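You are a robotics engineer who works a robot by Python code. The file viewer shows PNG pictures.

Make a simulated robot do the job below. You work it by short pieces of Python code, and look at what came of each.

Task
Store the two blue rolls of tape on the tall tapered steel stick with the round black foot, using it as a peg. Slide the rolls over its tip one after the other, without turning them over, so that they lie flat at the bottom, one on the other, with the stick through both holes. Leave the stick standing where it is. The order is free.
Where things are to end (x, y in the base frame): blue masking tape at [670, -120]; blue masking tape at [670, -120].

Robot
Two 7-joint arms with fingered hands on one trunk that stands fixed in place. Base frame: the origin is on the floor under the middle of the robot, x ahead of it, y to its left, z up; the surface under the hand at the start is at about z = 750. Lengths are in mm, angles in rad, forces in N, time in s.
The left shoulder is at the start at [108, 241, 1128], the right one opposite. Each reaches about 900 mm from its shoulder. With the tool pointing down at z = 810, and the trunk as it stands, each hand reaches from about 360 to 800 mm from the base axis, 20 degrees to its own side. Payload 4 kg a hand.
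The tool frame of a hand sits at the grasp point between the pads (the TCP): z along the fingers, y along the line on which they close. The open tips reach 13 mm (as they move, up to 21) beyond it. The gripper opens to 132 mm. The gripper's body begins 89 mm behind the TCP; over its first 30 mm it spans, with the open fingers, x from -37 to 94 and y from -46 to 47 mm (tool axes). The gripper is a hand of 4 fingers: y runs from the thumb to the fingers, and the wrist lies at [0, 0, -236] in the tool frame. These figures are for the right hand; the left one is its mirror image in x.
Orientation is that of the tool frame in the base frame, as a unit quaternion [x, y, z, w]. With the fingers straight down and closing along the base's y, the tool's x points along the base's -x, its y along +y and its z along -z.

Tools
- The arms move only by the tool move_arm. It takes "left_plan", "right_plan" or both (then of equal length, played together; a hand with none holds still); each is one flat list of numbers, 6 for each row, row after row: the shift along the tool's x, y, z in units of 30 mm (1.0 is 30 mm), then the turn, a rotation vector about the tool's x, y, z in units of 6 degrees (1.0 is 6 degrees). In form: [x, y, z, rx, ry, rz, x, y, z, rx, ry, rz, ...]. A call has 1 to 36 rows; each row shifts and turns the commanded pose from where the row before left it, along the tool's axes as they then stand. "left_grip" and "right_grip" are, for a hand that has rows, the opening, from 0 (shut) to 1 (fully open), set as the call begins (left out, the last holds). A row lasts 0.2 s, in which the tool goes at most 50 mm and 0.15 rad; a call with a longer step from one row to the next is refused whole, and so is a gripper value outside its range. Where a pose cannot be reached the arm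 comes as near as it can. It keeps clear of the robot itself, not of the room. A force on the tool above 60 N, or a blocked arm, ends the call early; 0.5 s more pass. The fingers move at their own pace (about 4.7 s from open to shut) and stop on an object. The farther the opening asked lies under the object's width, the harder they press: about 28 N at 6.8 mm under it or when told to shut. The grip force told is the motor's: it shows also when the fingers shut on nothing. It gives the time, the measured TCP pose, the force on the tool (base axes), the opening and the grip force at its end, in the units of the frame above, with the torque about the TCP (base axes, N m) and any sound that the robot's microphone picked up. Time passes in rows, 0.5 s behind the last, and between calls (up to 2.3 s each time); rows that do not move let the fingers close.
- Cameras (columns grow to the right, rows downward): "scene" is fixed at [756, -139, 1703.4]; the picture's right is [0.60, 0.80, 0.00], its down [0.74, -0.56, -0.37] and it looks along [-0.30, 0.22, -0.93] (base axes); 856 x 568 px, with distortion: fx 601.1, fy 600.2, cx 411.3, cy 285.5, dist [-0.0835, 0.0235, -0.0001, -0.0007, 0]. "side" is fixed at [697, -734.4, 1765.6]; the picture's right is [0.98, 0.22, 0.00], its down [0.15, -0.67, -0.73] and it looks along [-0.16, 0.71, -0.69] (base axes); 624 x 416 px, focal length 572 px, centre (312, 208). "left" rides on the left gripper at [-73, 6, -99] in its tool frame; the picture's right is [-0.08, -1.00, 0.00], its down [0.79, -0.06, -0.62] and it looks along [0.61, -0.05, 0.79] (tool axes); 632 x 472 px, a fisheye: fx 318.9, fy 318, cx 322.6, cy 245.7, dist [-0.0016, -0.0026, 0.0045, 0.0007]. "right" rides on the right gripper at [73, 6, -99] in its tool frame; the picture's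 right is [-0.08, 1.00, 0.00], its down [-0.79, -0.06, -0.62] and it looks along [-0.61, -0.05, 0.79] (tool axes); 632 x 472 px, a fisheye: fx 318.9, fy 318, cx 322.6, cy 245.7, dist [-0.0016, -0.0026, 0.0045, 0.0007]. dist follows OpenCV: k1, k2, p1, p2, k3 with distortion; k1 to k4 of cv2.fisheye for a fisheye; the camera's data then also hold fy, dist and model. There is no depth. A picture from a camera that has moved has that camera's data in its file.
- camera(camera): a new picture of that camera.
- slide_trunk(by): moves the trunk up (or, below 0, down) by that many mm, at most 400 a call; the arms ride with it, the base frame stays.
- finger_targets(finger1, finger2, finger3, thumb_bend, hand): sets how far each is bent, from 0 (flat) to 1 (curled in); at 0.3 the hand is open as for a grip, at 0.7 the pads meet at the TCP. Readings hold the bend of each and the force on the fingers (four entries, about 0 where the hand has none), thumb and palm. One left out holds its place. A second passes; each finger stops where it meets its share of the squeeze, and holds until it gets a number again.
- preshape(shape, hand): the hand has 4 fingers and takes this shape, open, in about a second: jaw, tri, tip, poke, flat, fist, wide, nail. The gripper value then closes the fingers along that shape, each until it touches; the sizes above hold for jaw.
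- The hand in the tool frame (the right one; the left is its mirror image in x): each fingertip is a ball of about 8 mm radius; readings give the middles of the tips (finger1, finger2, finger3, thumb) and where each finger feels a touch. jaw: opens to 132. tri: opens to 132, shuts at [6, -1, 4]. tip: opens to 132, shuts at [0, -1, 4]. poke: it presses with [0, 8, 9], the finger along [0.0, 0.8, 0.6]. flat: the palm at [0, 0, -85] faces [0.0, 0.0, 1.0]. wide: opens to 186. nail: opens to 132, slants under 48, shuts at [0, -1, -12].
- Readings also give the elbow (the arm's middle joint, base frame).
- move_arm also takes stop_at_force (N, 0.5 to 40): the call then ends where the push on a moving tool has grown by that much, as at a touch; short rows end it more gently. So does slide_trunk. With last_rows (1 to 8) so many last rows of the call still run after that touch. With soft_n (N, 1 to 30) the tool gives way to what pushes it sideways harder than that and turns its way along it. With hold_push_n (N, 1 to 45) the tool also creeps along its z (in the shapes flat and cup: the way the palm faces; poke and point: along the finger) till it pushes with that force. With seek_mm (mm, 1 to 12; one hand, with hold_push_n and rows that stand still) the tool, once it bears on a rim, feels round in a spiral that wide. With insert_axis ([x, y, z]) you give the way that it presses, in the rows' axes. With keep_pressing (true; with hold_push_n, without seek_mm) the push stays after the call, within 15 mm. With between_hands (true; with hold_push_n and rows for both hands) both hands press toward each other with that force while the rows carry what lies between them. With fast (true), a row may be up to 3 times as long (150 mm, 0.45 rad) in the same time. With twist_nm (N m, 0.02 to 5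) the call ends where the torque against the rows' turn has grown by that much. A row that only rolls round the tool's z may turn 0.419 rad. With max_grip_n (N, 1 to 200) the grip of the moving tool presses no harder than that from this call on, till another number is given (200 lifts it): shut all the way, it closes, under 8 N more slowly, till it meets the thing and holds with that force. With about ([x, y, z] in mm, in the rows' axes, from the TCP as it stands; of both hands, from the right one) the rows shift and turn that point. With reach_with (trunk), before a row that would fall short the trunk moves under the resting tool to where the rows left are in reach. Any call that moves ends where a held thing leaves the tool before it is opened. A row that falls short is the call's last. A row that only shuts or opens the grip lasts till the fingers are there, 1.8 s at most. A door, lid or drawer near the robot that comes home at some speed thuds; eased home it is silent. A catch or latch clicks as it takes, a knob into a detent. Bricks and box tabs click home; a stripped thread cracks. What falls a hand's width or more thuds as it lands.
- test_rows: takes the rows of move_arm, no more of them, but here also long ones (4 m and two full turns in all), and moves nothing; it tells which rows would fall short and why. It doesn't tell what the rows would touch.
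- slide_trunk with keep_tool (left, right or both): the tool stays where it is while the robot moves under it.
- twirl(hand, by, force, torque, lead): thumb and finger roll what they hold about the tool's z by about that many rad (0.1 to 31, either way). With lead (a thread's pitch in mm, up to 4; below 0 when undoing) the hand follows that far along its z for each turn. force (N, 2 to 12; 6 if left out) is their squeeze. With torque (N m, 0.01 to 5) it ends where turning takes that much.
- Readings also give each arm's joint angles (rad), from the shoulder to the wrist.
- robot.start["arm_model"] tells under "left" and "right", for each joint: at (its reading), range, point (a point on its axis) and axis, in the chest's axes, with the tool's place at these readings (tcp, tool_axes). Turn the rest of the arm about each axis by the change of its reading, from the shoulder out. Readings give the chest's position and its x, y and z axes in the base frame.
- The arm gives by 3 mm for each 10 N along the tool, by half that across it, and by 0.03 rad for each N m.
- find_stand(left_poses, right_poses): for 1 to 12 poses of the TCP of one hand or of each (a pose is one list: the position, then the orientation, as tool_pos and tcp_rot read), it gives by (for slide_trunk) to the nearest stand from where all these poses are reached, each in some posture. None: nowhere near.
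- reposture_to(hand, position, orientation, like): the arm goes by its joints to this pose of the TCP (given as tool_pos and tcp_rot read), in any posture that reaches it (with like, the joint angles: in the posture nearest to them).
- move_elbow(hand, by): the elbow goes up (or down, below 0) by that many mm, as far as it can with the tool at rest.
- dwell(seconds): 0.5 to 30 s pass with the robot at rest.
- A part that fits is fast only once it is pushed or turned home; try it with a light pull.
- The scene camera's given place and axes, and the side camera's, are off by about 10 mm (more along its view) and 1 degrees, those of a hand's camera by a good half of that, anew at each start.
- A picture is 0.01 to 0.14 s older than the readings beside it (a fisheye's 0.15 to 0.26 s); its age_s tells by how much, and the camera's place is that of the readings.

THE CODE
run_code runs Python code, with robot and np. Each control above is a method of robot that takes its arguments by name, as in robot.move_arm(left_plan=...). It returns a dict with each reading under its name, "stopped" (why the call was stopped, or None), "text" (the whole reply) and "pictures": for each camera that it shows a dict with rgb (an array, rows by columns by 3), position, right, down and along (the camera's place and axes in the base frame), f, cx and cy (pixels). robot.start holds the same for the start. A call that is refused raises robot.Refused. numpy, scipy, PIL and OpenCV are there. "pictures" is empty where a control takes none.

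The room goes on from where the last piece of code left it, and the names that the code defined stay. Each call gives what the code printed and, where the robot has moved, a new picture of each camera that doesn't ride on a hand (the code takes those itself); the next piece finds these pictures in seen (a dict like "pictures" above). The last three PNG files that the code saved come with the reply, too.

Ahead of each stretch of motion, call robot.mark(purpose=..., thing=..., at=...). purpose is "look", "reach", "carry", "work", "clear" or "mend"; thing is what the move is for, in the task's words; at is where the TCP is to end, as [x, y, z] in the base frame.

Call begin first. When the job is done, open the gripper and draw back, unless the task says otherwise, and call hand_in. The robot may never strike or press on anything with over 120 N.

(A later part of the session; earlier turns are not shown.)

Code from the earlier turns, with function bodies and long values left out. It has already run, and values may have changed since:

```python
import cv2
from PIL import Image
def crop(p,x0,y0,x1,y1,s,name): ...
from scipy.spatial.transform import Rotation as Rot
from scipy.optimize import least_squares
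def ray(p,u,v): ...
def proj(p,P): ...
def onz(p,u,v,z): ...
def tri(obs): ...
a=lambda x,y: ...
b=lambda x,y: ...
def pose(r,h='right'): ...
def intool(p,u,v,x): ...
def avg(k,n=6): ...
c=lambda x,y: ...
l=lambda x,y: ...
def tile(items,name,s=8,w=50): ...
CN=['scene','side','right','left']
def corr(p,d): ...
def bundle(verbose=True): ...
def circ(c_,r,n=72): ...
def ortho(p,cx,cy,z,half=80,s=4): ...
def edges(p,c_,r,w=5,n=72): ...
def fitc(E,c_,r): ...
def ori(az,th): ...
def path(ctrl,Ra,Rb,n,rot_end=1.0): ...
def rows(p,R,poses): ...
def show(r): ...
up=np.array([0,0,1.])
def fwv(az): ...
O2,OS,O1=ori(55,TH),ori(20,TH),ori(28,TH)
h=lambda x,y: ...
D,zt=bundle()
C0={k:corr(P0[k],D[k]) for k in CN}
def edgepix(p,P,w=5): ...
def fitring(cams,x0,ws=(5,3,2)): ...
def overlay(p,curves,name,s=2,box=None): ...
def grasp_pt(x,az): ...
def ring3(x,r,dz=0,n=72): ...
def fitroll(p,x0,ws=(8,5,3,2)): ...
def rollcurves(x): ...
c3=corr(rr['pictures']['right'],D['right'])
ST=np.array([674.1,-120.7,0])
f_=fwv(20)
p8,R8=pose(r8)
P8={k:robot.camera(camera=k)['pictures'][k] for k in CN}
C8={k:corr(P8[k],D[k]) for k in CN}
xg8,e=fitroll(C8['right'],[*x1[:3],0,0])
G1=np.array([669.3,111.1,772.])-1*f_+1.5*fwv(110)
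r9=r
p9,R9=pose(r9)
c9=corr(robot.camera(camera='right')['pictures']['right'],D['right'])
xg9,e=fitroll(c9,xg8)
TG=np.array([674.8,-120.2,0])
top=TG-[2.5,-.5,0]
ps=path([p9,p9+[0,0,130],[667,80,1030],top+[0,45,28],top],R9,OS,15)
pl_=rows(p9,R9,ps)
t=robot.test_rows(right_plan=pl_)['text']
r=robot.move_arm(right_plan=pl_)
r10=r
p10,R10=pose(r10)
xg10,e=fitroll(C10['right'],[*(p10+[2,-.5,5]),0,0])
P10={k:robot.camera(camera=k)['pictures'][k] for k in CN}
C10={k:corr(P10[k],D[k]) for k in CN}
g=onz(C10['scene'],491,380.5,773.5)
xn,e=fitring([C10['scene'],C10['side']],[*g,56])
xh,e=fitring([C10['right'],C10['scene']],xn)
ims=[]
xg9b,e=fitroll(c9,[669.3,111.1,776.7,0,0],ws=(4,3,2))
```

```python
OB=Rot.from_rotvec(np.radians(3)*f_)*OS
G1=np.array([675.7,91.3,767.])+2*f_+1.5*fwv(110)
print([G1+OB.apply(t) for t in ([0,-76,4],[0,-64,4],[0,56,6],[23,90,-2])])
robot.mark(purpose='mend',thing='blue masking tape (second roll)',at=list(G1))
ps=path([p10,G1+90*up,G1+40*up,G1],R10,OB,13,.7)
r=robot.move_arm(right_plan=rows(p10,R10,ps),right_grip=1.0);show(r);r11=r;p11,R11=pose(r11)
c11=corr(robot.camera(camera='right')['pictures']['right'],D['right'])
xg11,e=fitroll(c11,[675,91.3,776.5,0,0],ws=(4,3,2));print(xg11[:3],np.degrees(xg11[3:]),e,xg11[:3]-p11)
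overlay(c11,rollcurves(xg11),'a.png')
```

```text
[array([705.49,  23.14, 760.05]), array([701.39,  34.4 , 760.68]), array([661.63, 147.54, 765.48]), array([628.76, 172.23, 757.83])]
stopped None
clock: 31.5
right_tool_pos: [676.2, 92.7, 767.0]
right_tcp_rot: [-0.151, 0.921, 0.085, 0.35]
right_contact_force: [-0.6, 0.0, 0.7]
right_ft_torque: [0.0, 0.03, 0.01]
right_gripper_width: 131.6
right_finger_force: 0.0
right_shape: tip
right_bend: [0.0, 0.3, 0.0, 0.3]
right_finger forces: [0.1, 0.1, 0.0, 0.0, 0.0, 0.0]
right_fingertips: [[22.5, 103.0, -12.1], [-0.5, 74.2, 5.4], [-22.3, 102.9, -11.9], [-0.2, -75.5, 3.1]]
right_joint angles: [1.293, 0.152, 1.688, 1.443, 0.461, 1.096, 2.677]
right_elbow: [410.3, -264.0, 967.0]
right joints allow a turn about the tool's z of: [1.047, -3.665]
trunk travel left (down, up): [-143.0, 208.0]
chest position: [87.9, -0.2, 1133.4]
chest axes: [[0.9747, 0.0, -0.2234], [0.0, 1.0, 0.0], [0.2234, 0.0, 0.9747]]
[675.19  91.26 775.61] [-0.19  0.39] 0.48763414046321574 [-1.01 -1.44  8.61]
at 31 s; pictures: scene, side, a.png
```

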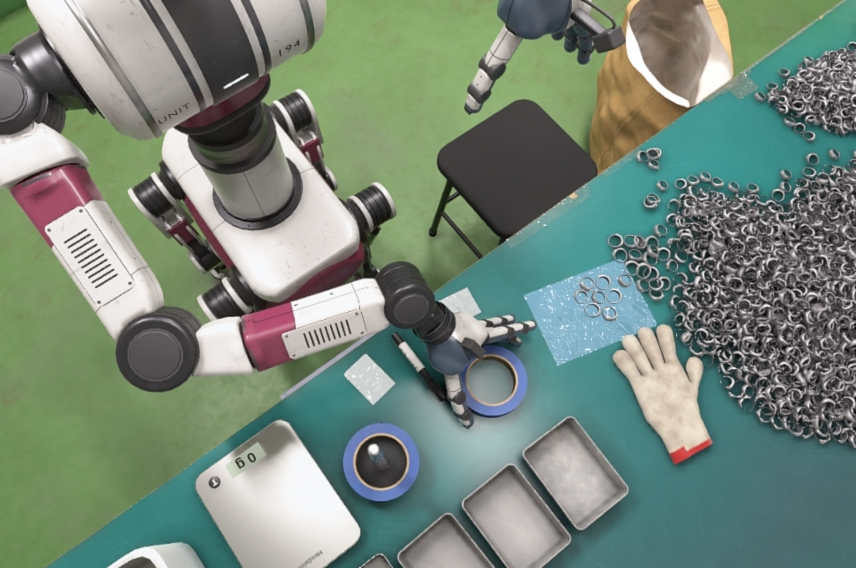

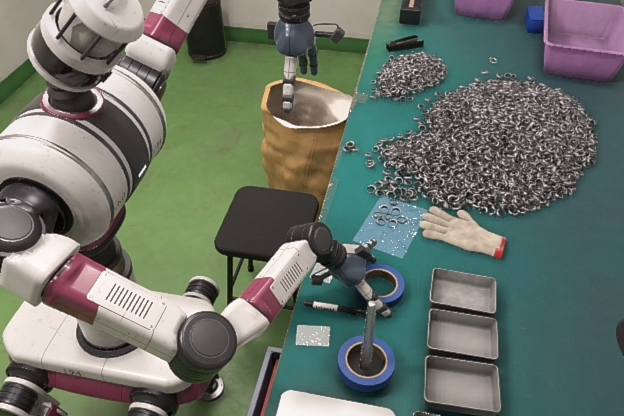

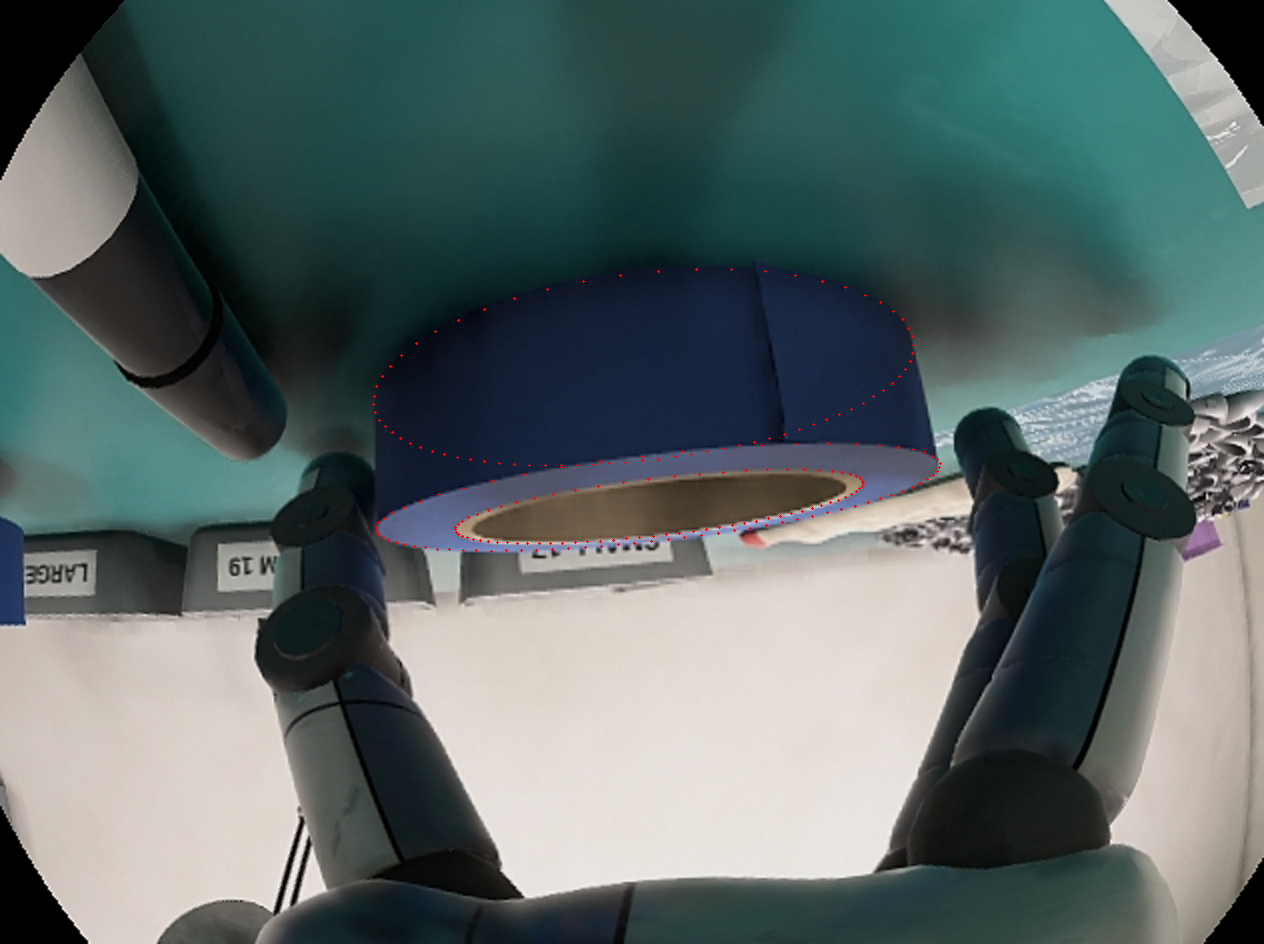

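```python
r=robot.move_arm(right_plan=[0]*6,right_grip=0.0,max_grip_n=22);r12=r;p12,R12=pose(r12)
print({k:r[k] for k in ['stopped','right_tool_pos','right_contact_force','right_gripper_width','right_finger forces','right_fingertips','right_touch']})
assert r['right_finger forces'][1]>15 and r['right_finger forces'][4]>15
robot.mark(purpose='carry',thing='blue masking tape (second roll)',at=[676,-119,807])
r=robot.move_arm(right_plan=rows(p12,R12,path([p12,p12+18*up],R12,R12,4)));show(r);r13=r;p13,R13=pose(r13)
c13=corr(robot.camera(camera='right')['pictures']['right'],D['right'])
xg13,e=fitroll(c13,[*(p13+[-2,-1.5,8.6]),0,0]);print(xg13[:3],np.degrees(xg13[3:]),e,xg13[:3]-p13)
overlay(c13,rollcurves(xg13),'a.png')
```

```text
{'stopped': None, 'right_tool_pos': [676.1, 92.4, 767.2], 'right_contact_force': [-0.9, -0.9, 0.0], 'right_gripper_width': 102.8, 'right_finger forces': [0.0, 22.3, 0.1, 0.0, 22.9, 0.0], 'right_fingertips': [[23.3, 92.3, -3.9], [0.0, 57.3, 6.3], [-22.5, 92.8, -3.4], [-0.6, -62.1, 3.7]], 'right_touch': [None, [0.3, 52.7, 5.3], None, [-0.5, -56.2, 4.8]]}
stopped None
clock: 34.8
right_tool_pos: [675.2, 92.9, 785.9]
right_tcp_rot: [-0.152, 0.92, 0.086, 0.35]
right_contact_force: [-0.2, 0.5, -1.3]
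right_ft_torque: [-0.02, 0.0, -0.04]
right_gripper_width: 104.8
right_finger_force: 21.9
right_shape: tip
right_bend: [0.16, 0.4, 0.26, 0.37]
right_finger forces: [0.0, 21.3, 0.1, 0.0, 21.2, 0.0]
right_fingertips: [[23.1, 87.9, -0.4], [0.0, 57.3, 6.3], [-22.6, 77.6, 3.0], [-0.7, -64.0, 3.7]]
right_touch: [-, [-0.3, 51.7, 4.9], -, [0.3, -56.0, 3.7]]
right_joint angles: [1.318, 0.159, 1.702, 1.478, 0.485, 1.131, 2.67]
right_elbow: [413.9, -266.1, 975.5]
right joints allow a turn about the tool's z of: [1.047, -3.84]
trunk travel left (down, up): [-143.0, 208.0]
chest position: [88.0, -0.2, 1133.3]
chest axes: [[0.9747, 0.0, -0.2235], [0.0, 1.0, 0.0], [0.2235, 0.0, 0.9747]]
[675.18  93.38 794.72] [-0.38  0.44] 0.5005228840201613 [-0.02  0.48  8.82]
at 35 s; pictures: scene, side, a.png
```

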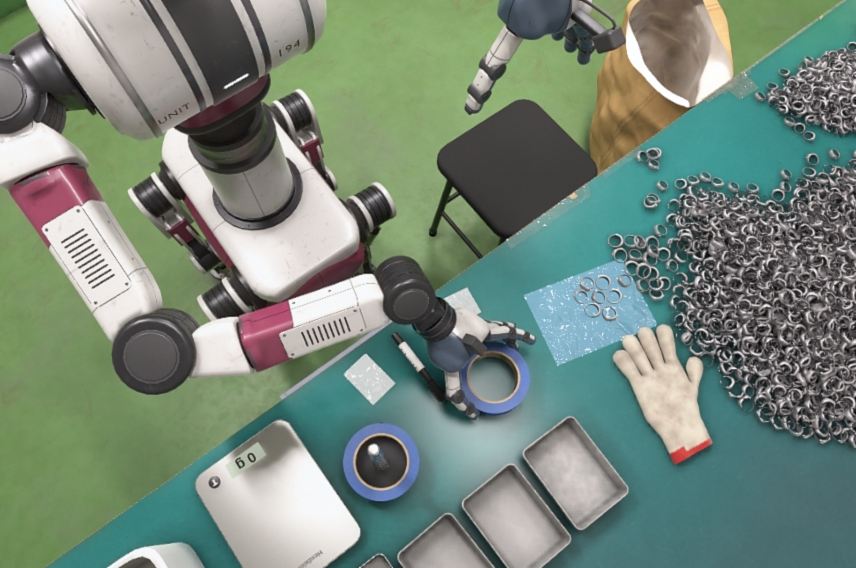

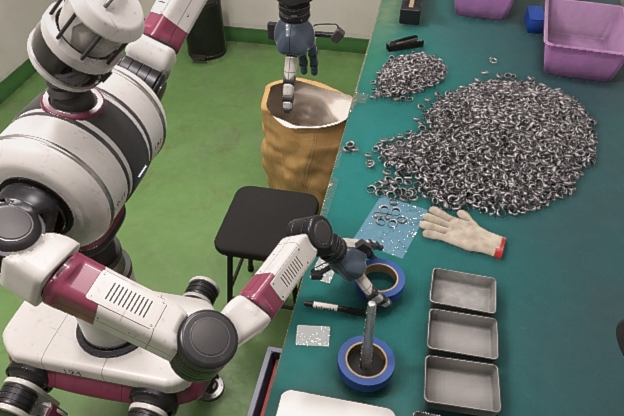

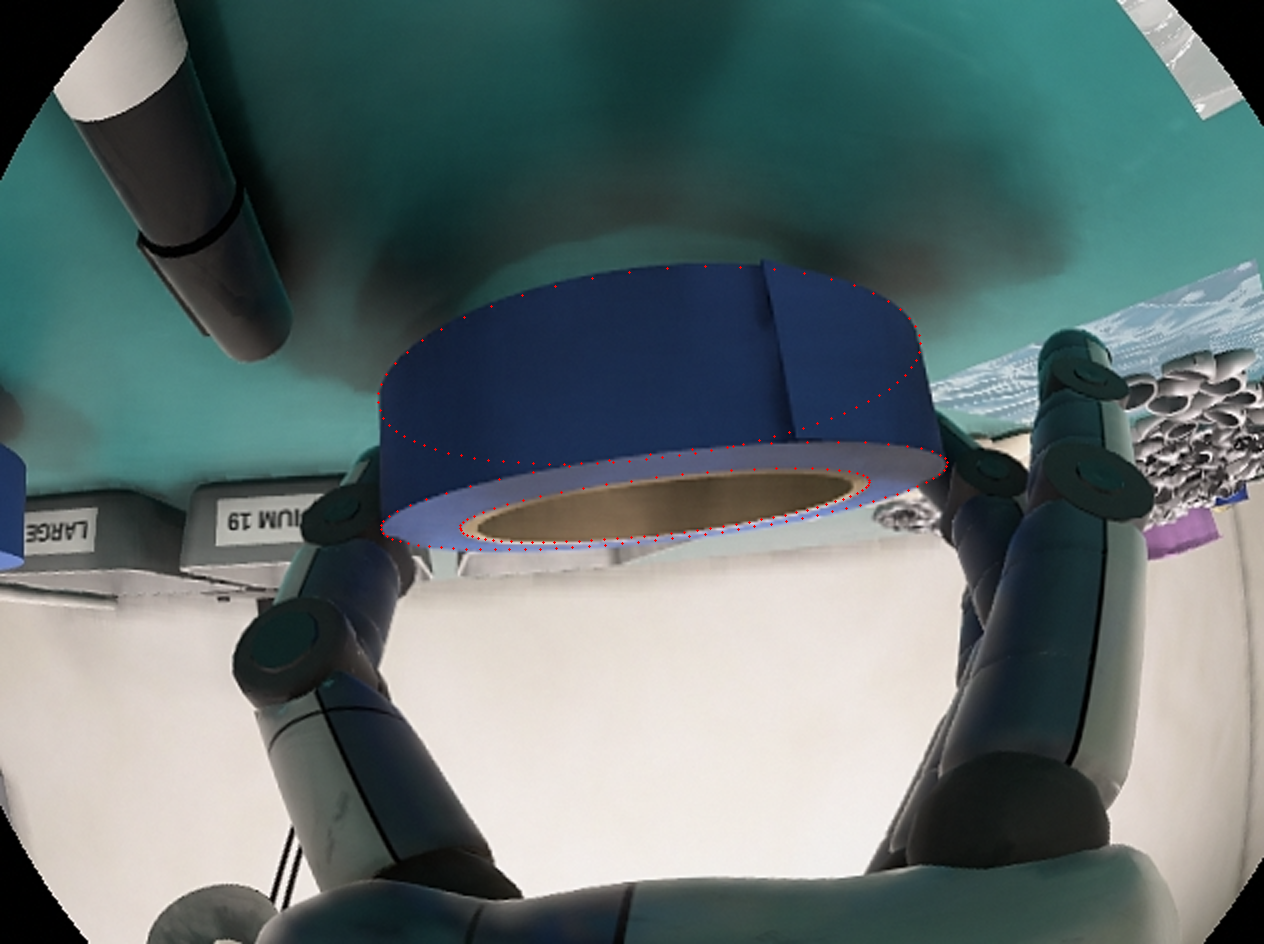

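```python
top=TG-[1.5,0,0];top[2]=1008
ps=path([p13,p13+[0,0,130],[674,65,1030],top+[0,45,28],top],R13,R13,20)
print(np.array([q[0] for q in ps])[8:15])
pl_=rows(p13,R13,ps);t=robot.test_rows(right_plan=pl_)['text'];assert 'every row is in reach' in t,t
r=robot.move_arm(right_plan=pl_);show(r);r14=r;p14,R14=pose(r14)
P14={k:robot.camera(camera=k)['pictures'][k] for k in CN};C14={k:corr(P14[k],D[k]) for k in CN}
xg14,e=fitroll(C14['right'],[*(p14+[0,.5,8.8]),0,0]);print(xg14[:3],np.degrees(xg14[3:]),e,xg14[:3]-p14)
xf14,e=fitring([C14['scene'],C14['side']],[*(xg14[:3]+[2,0,-1]),56]);print('held roll, scene+side',xf14,e)
overlay(C14['right'],rollcurves(xg14),'a.png');crop(P14['scene'],280,360,450,520,5,'b.png')
```

```text
[[ 674.68   73.48  954.42]
 [ 674.44   60.29  979.38]
 [ 674.17   40.98  999.92]
 [ 673.93   17.3  1014.2 ]
 [ 673.73   -7.82 1022.78]
 [ 673.58  -32.4  1026.76]
 [ 673.46  -55.14 1027.12]]
stopped None
clock: 39.3
right_tool_pos: [674.7, -118.0, 1006.8]
right_tcp_rot: [-0.152, 0.92, 0.086, 0.35]
right_contact_force: [-0.7, 0.2, -1.0]
right_ft_torque: [0.0, -0.02, -0.01]
right_gripper_width: 105.3
right_finger_force: 22.1
right_shape: tip
right_bend: [0.16, 0.4, 0.26, 0.37]
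right_finger forces: [0.1, 21.2, 0.0, 0.0, 21.1, 0.0]
right_fingertips: [[23.1, 87.9, -0.4], [0.0, 57.3, 6.3], [-22.6, 77.6, 3.0], [-0.7, -64.0, 3.7]]
right_touch: [-, [0.2, 52.1, 4.9], -, [0.5, -55.8, 3.9]]
right_joint angles: [1.555, 0.703, 2.042, 1.922, 1.007, 1.368, 2.367]
right_elbow: [381.3, -442.9, 1073.5]
right joints allow a turn about the tool's z of: [0.873, -5.585]
trunk travel left (down, up): [-143.0, 208.0]
chest position: [88.3, -0.2, 1132.8]
chest axes: [[0.9744, -0.0001, -0.2249], [0.0, 1.0, -0.0001], [0.2249, 0.0, 0.9744]]
[ 672.45 -119.35 1016.64] [-0.23  0.25] 0.39407830433154317 [-2.25 -1.35  9.84]
held roll, scene+side [ 675.47 -119.4  1016.19   55.8 ] 0.23447784531934823
at 39 s; pictures: scene, side, a.png, b.png
```

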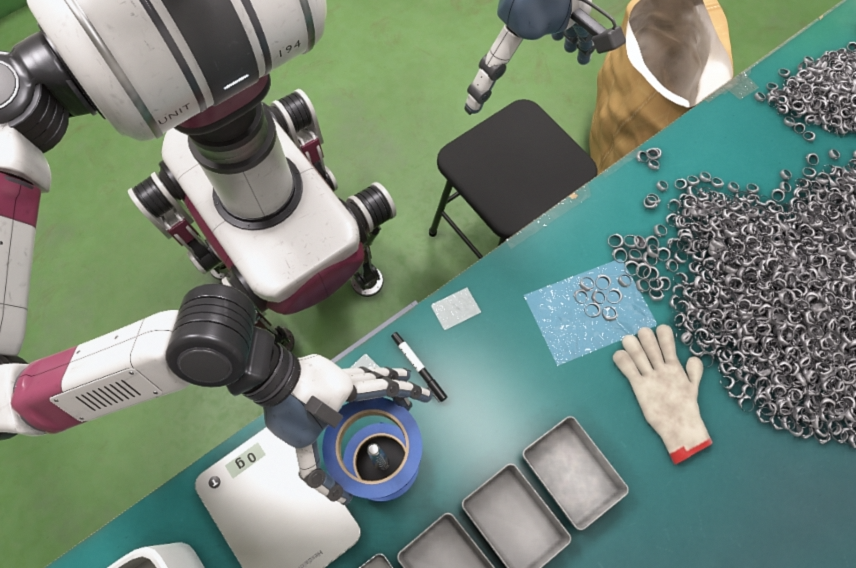

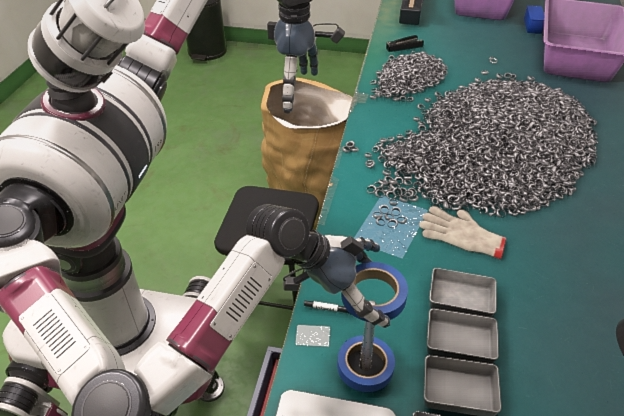

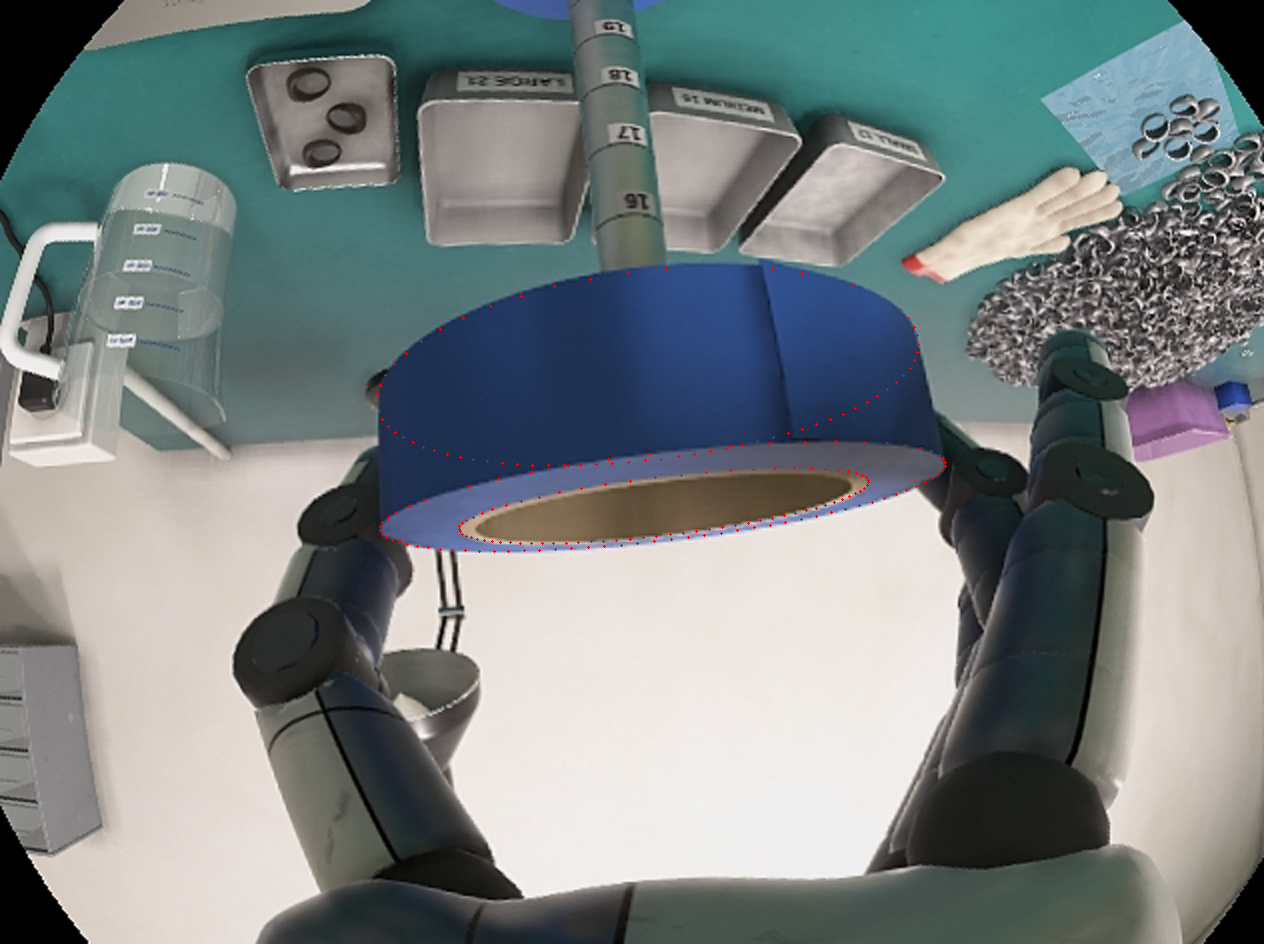

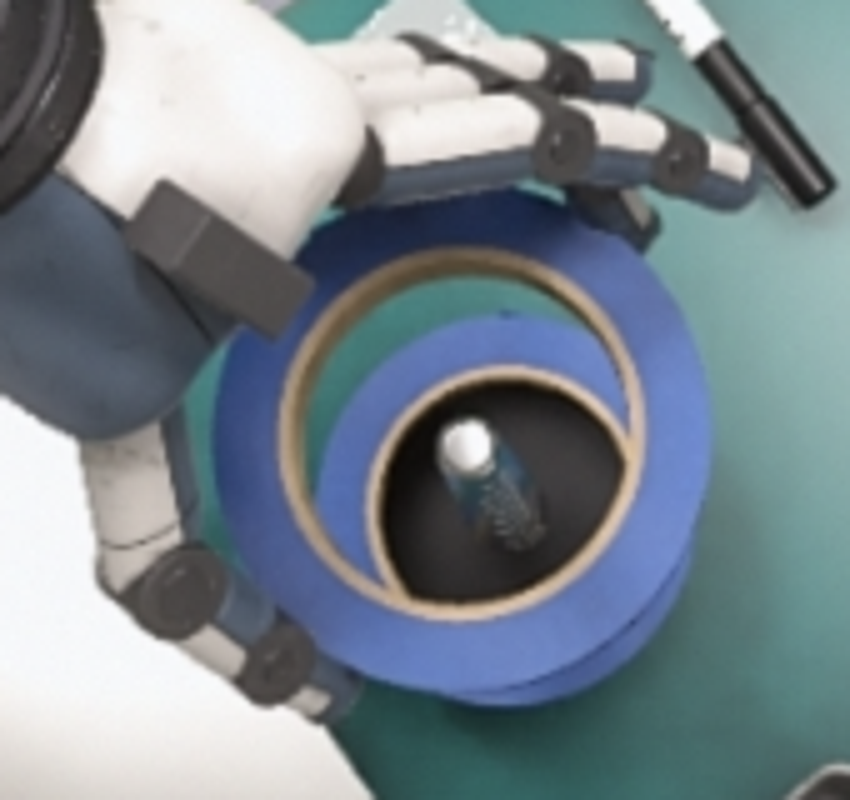

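```python
low=p14+[-1.0,-.8,-193.5]
pl_=rows(p14,R14,path([p14,low],R14,R14,14));t=robot.test_rows(right_plan=pl_)['text'];assert 'every row is in reach' in t,t
r=robot.move_arm(right_plan=pl_);r15=r;p15,R15=pose(r15)
print({k:r[k] for k in ['stopped','right_tool_pos','right_contact_force','right_finger forces']})
C15={k:corr(robot.camera(camera=k)['pictures'][k],D[k]) for k in ['scene','side']}
xf15,e=fitring([C15['scene'],C15['side']],[674.6,-120.2,822.5,56]);print(xf15,e)
assert r['stopped'] is None and np.linalg.norm(r['right_contact_force'])<3.5 and np.linalg.norm(xf15[:2]-TG[:2])<3
r=robot.move_arm(right_plan=rows(p15,R15,[(p15-z*up,R15) for z in [2.5,4.5,6,7,8,9,10,11,12]]),stop_at_force=2.5);show(r);r16=r;p16,R16=pose(r16)
P16={k:robot.camera(camera=k)['pictures'][k] for k in CN};C16={k:corr(P16[k],D[k]) for k in CN}
print(fitring([C16['scene'],C16['side']],[674.6,-120.2,815.5,56]))
crop(P16['right'],0,0,632,472,2,'a.png')
```

```text
{'stopped': None, 'right_tool_pos': [674.2, -122.1, 812.2], 'right_contact_force': [-0.3, -0.6, -0.8], 'right_finger forces': [0.0, 21.1, 0.1, 0.1, 21.2, 0.0]}
[ 674.22 -122.15  821.6    55.79] 0.11179843316267485
stopped stopped in row 6 (right hand): the force on the tool changed by as much as was asked; the commanded pose now lies on the row's line, as far along as the tool got
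clock: 44.2
right_tool_pos: [672.8, -120.3, 807.5]
right_tcp_rot: [-0.151, 0.921, 0.086, 0.349]
right_contact_force: [0.5, 0.6, 0.8]
right_ft_torque: [0.07, 0.08, 0.03]
right_gripper_width: 105.3
right_finger_force: 22.1
right_shape: tip
right_bend: [0.16, 0.4, 0.26, 0.37]
right_finger forces: [0.0, 21.0, 0.1, 0.1, 21.2, 0.0]
right_fingertips: [[23.1, 87.9, -0.4], [0.0, 57.3, 6.3], [-22.6, 77.6, 3.0], [-0.7, -64.0, 3.7]]
right_touch: [-, [-0.1, 51.6, 4.9], -, [0.4, -56.0, 4.3]]
right_joint angles: [1.21, 0.71, 1.901, 1.84, 0.648, 1.038, 2.416]
right_elbow: [346.2, -443.8, 985.0]
right joints allow a turn about the tool's z of: [1.047, -6.283]
trunk travel left (down, up): [-144.0, 207.0]
chest position: [87.6, -0.2, 1133.6]
chest axes: [[0.9749, 0.0, -0.2227], [0.0, 1.0, 0.0], [0.2227, 0.0, 0.9749]]
stopped in row 6 (right hand): the force on the tool changed by as much as was asked; the commanded pose now lies on the row's line, as far along as the tool got
(array([ 674.76, -121.49,  815.31,   55.93]), np.float64(0.12587161983368417))
at 44 s; pictures: scene, side, a.png
```

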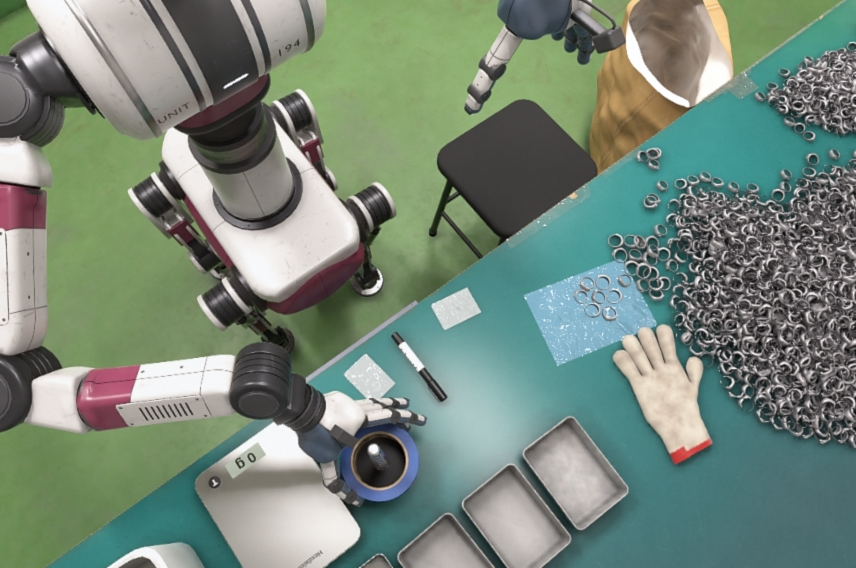

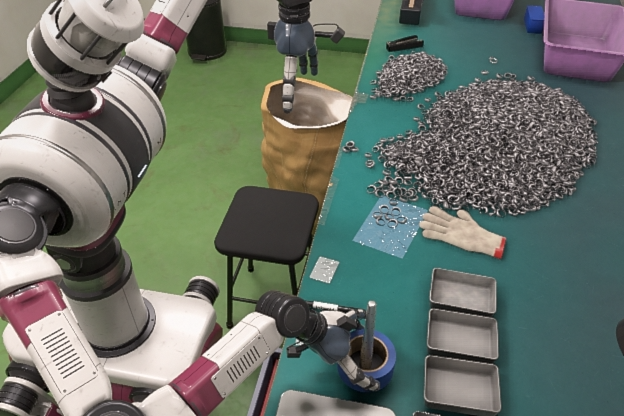

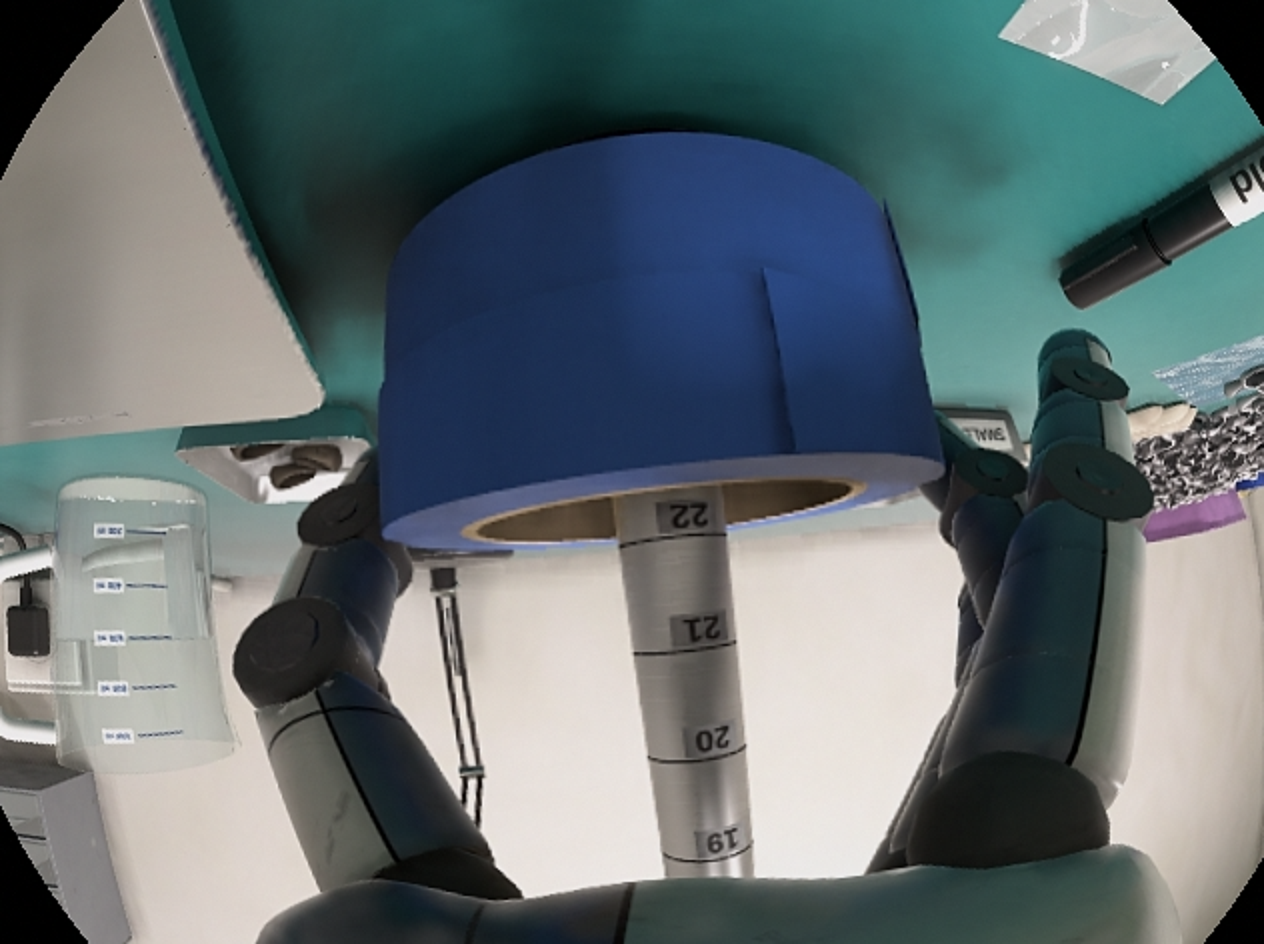

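```python
end=p16-125*f_+115*up
robot.mark(purpose='clear',thing='blue masking tape (second roll)',at=list(end))
r=robot.move_arm(right_plan=[0]*6,right_grip=1.0);p17,R17=pose(r)
print({k:r[k] for k in ['stopped','right_gripper_width','right_contact_force','right_finger forces']})
assert r['right_gripper_width']>126 and max(r['right_finger forces'])<1
pl_=rows(p17,R17,path([p17,end],R17,R17,9));t=robot.test_rows(right_plan=pl_)['text'];assert 'every row is in reach' in t,t
r=robot.move_arm(right_plan=pl_);show(r)
PE={k:robot.camera(camera=k)['pictures'][k] for k in CN};CE={k:corr(PE[k],D[k]) for k in CN}
print(fitring([CE['scene'],CE['side']],[674.6,-121,815.5,56]))
xe,e=fitroll(CE['right'],[673,-121,817.5,0,0],ws=(5,3,2));print(xe[:3],np.degrees(xe[3:]),e)
crop(PE['right'],0,0,632,472,2,'a.png');crop(PE['side'],290,270,450,416,6,'b.png')
```

```text
{'stopped': None, 'right_gripper_width': 131.6, 'right_contact_force': [0.6, 0.1, -0.8], 'right_finger forces': [0.0, 0.1, 0.0, 0.0, 0.1, 0.1]}
stopped None
clock: 47.9
right_tool_pos: [555.3, -163.9, 923.4]
right_tcp_rot: [-0.151, 0.92, 0.086, 0.35]
right_contact_force: [0.1, 0.3, 0.8]
right_ft_torque: [-0.01, 0.0, 0.0]
right_gripper_width: 131.6
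right_finger_force: 0.1
right_shape: tip
right_bend: [0.02, 0.3, 0.01, 0.3]
right_finger forces: [0.0, 0.0, 0.1, 0.0, 0.1, 0.0]
right_fingertips: [[22.9, 101.3, -10.4], [-0.4, 74.4, 4.9], [-23.7, 103.1, -11.7], [-1.0, -75.0, 4.4]]
right_joint angles: [1.312, 1.016, 1.998, 2.379, 0.827, 1.286, 2.569]
right_elbow: [293.6, -518.0, 1043.9]
right joints allow a turn about the tool's z of: [0.698, -6.283]
trunk travel left (down, up): [-144.0, 207.0]
chest position: [87.6, -0.2, 1133.6]
chest axes: [[0.9749, 0.0, -0.2226], [0.0, 1.0, 0.0], [0.2226, 0.0, 0.9749]]
(array([ 679.14, -120.79,  815.74,   56.06]), np.float64(0.1625512552074848))
[ 672.17 -120.65  818.91] [-1.54  7.57] 0.34030110336148595
at 48 s; pictures: scene, side, a.png, b.png
```

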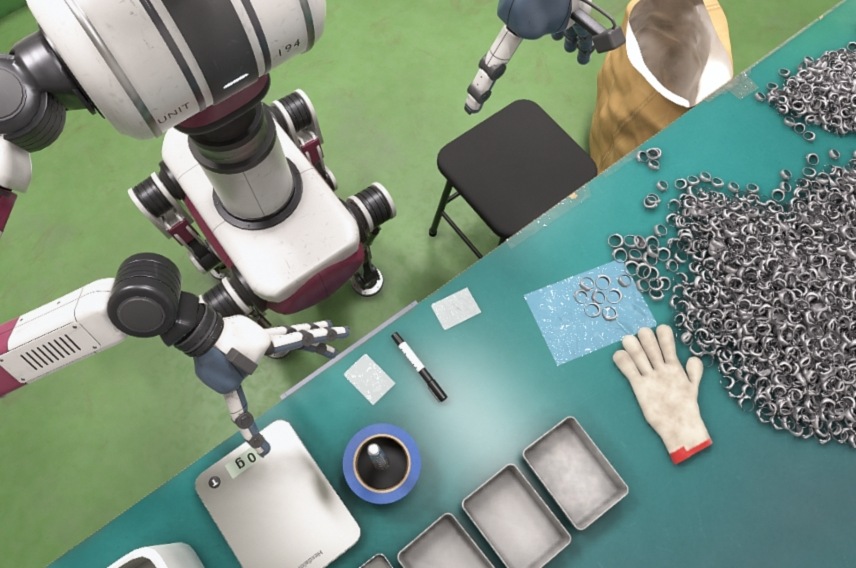

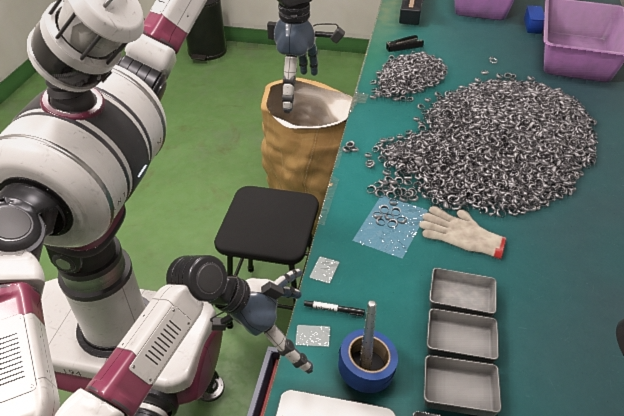

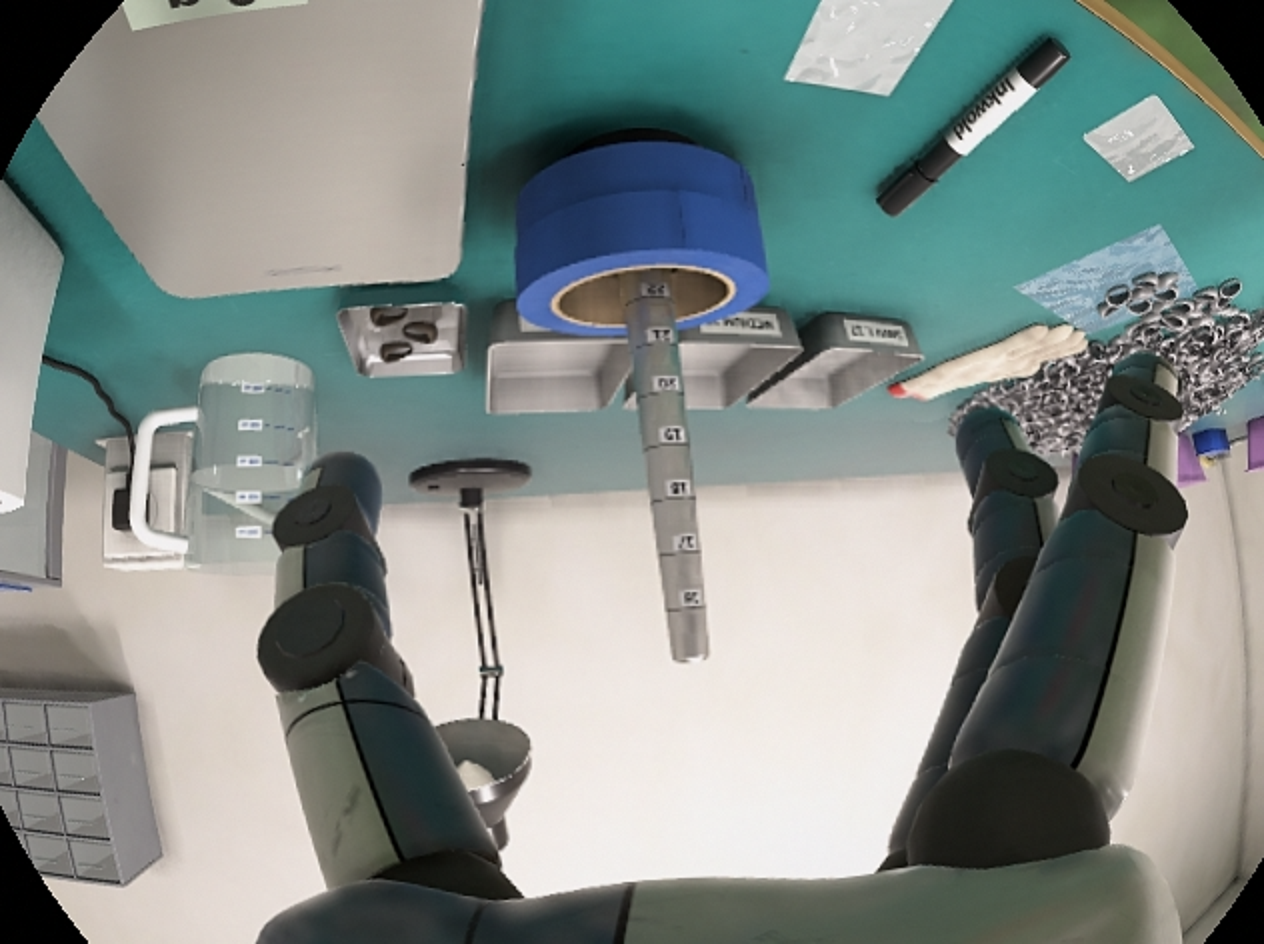

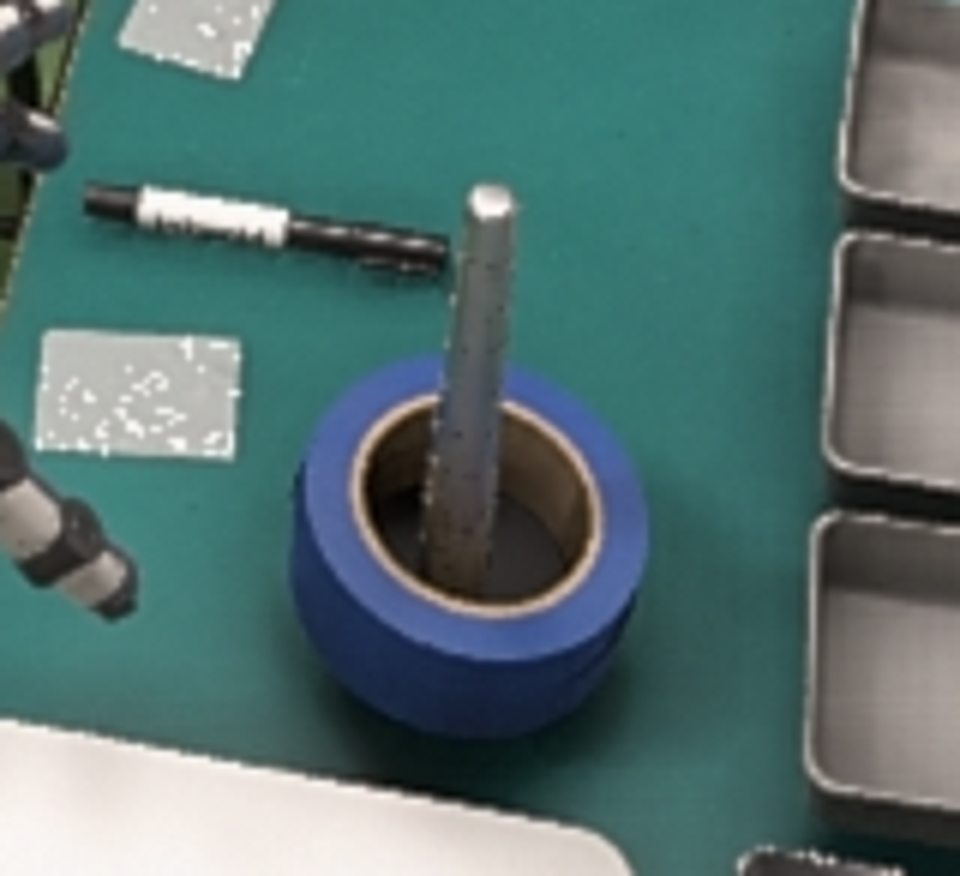

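```python
PE={k:avg(k,3) for k in CN};CE={k:corr(PE[k],D[k]) for k in CN}
def fitmulti(cams,x0,rs=((56.1,0),),ws=(5,3,2,2)):
    x=np.array(x0,float)
    for w in ws:
        E=[]
        for p in cams:
            for rr,dz in rs:
                P=ring3(x,rr,dz);e,n_,g=edgepix(p,P,w if p.get('model')=='fisheye' else min(w*.7,2.5));m=g>.3
                if dz<0: m&=((p['position']-P)[:,:2]*(P-x[:3])[:,:2]).sum(1)>0
                E.append((p,rr,dz,e,n_,m))
        s=least_squares(lambda x:np.concatenate([((proj(p,ring3(x,rr,dz))-e)*n_).sum(1)[m] for p,rr,dz,e,n_,m in E]),x,loss='cauchy',f_scale=.4,x_scale=[1,1,1,.02,.02]);x=s.x
    return x,np.median(abs(s.fun))
for cams in (['scene','side'],['scene','side','right']):
    xt,e=fitmulti([CE[k] for k in cams],[679,-121,816,0,.1]);print(cams,xt[:3],np.degrees(xt[3:]),e)
x8,e=fitmulti([C8['scene'],C8['side']],[674.8,-120.2,791,0,0]);print('first roll earlier',x8[:3],np.degrees(x8[3:]),e)
def bright(p,box,s,g=.6):
    return (255*(cv2.resize(p['rgb'][box[1]:box[3],box[0]:box[2]],None,fx=s,fy=s,interpolation=cv2.INTER_CUBIC)/255.)**g).astype(np.uint8)
Image.fromarray(bright(PE['right'],(240,45,400,185),8)).save('a.png')
Image.fromarray(np.vstack([np.hstack([bright(Q['side'],(325,320,405,400),6),bright(Q['scene'],(342,424,422,504),6),bright(Q['left'],(530,0,610,80),6)]) for Q in (P8,PE)])).save('b.png')
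overlay(CE['right'],[ring3(xt,56.1),ring3(xt,56.1,-24.2),ring3(xt,56.1,-48.4),circ(ST+752*up,40)],'c.png',8,(240,45,400,185))
```

```text
['scene', 'side'] [ 679.63 -120.78  814.19] [-0.81  8.12] 0.09658301274275388
['scene', 'side', 'right'] [ 679.58 -120.67  815.45] [-2.29  6.53] 0.1942350402300675
first roll earlier [ 674.89 -120.15  791.06] [-0.55  1.45] 0.09720787269579137
at 48 s; pictures: a.png, b.png, c.png
```

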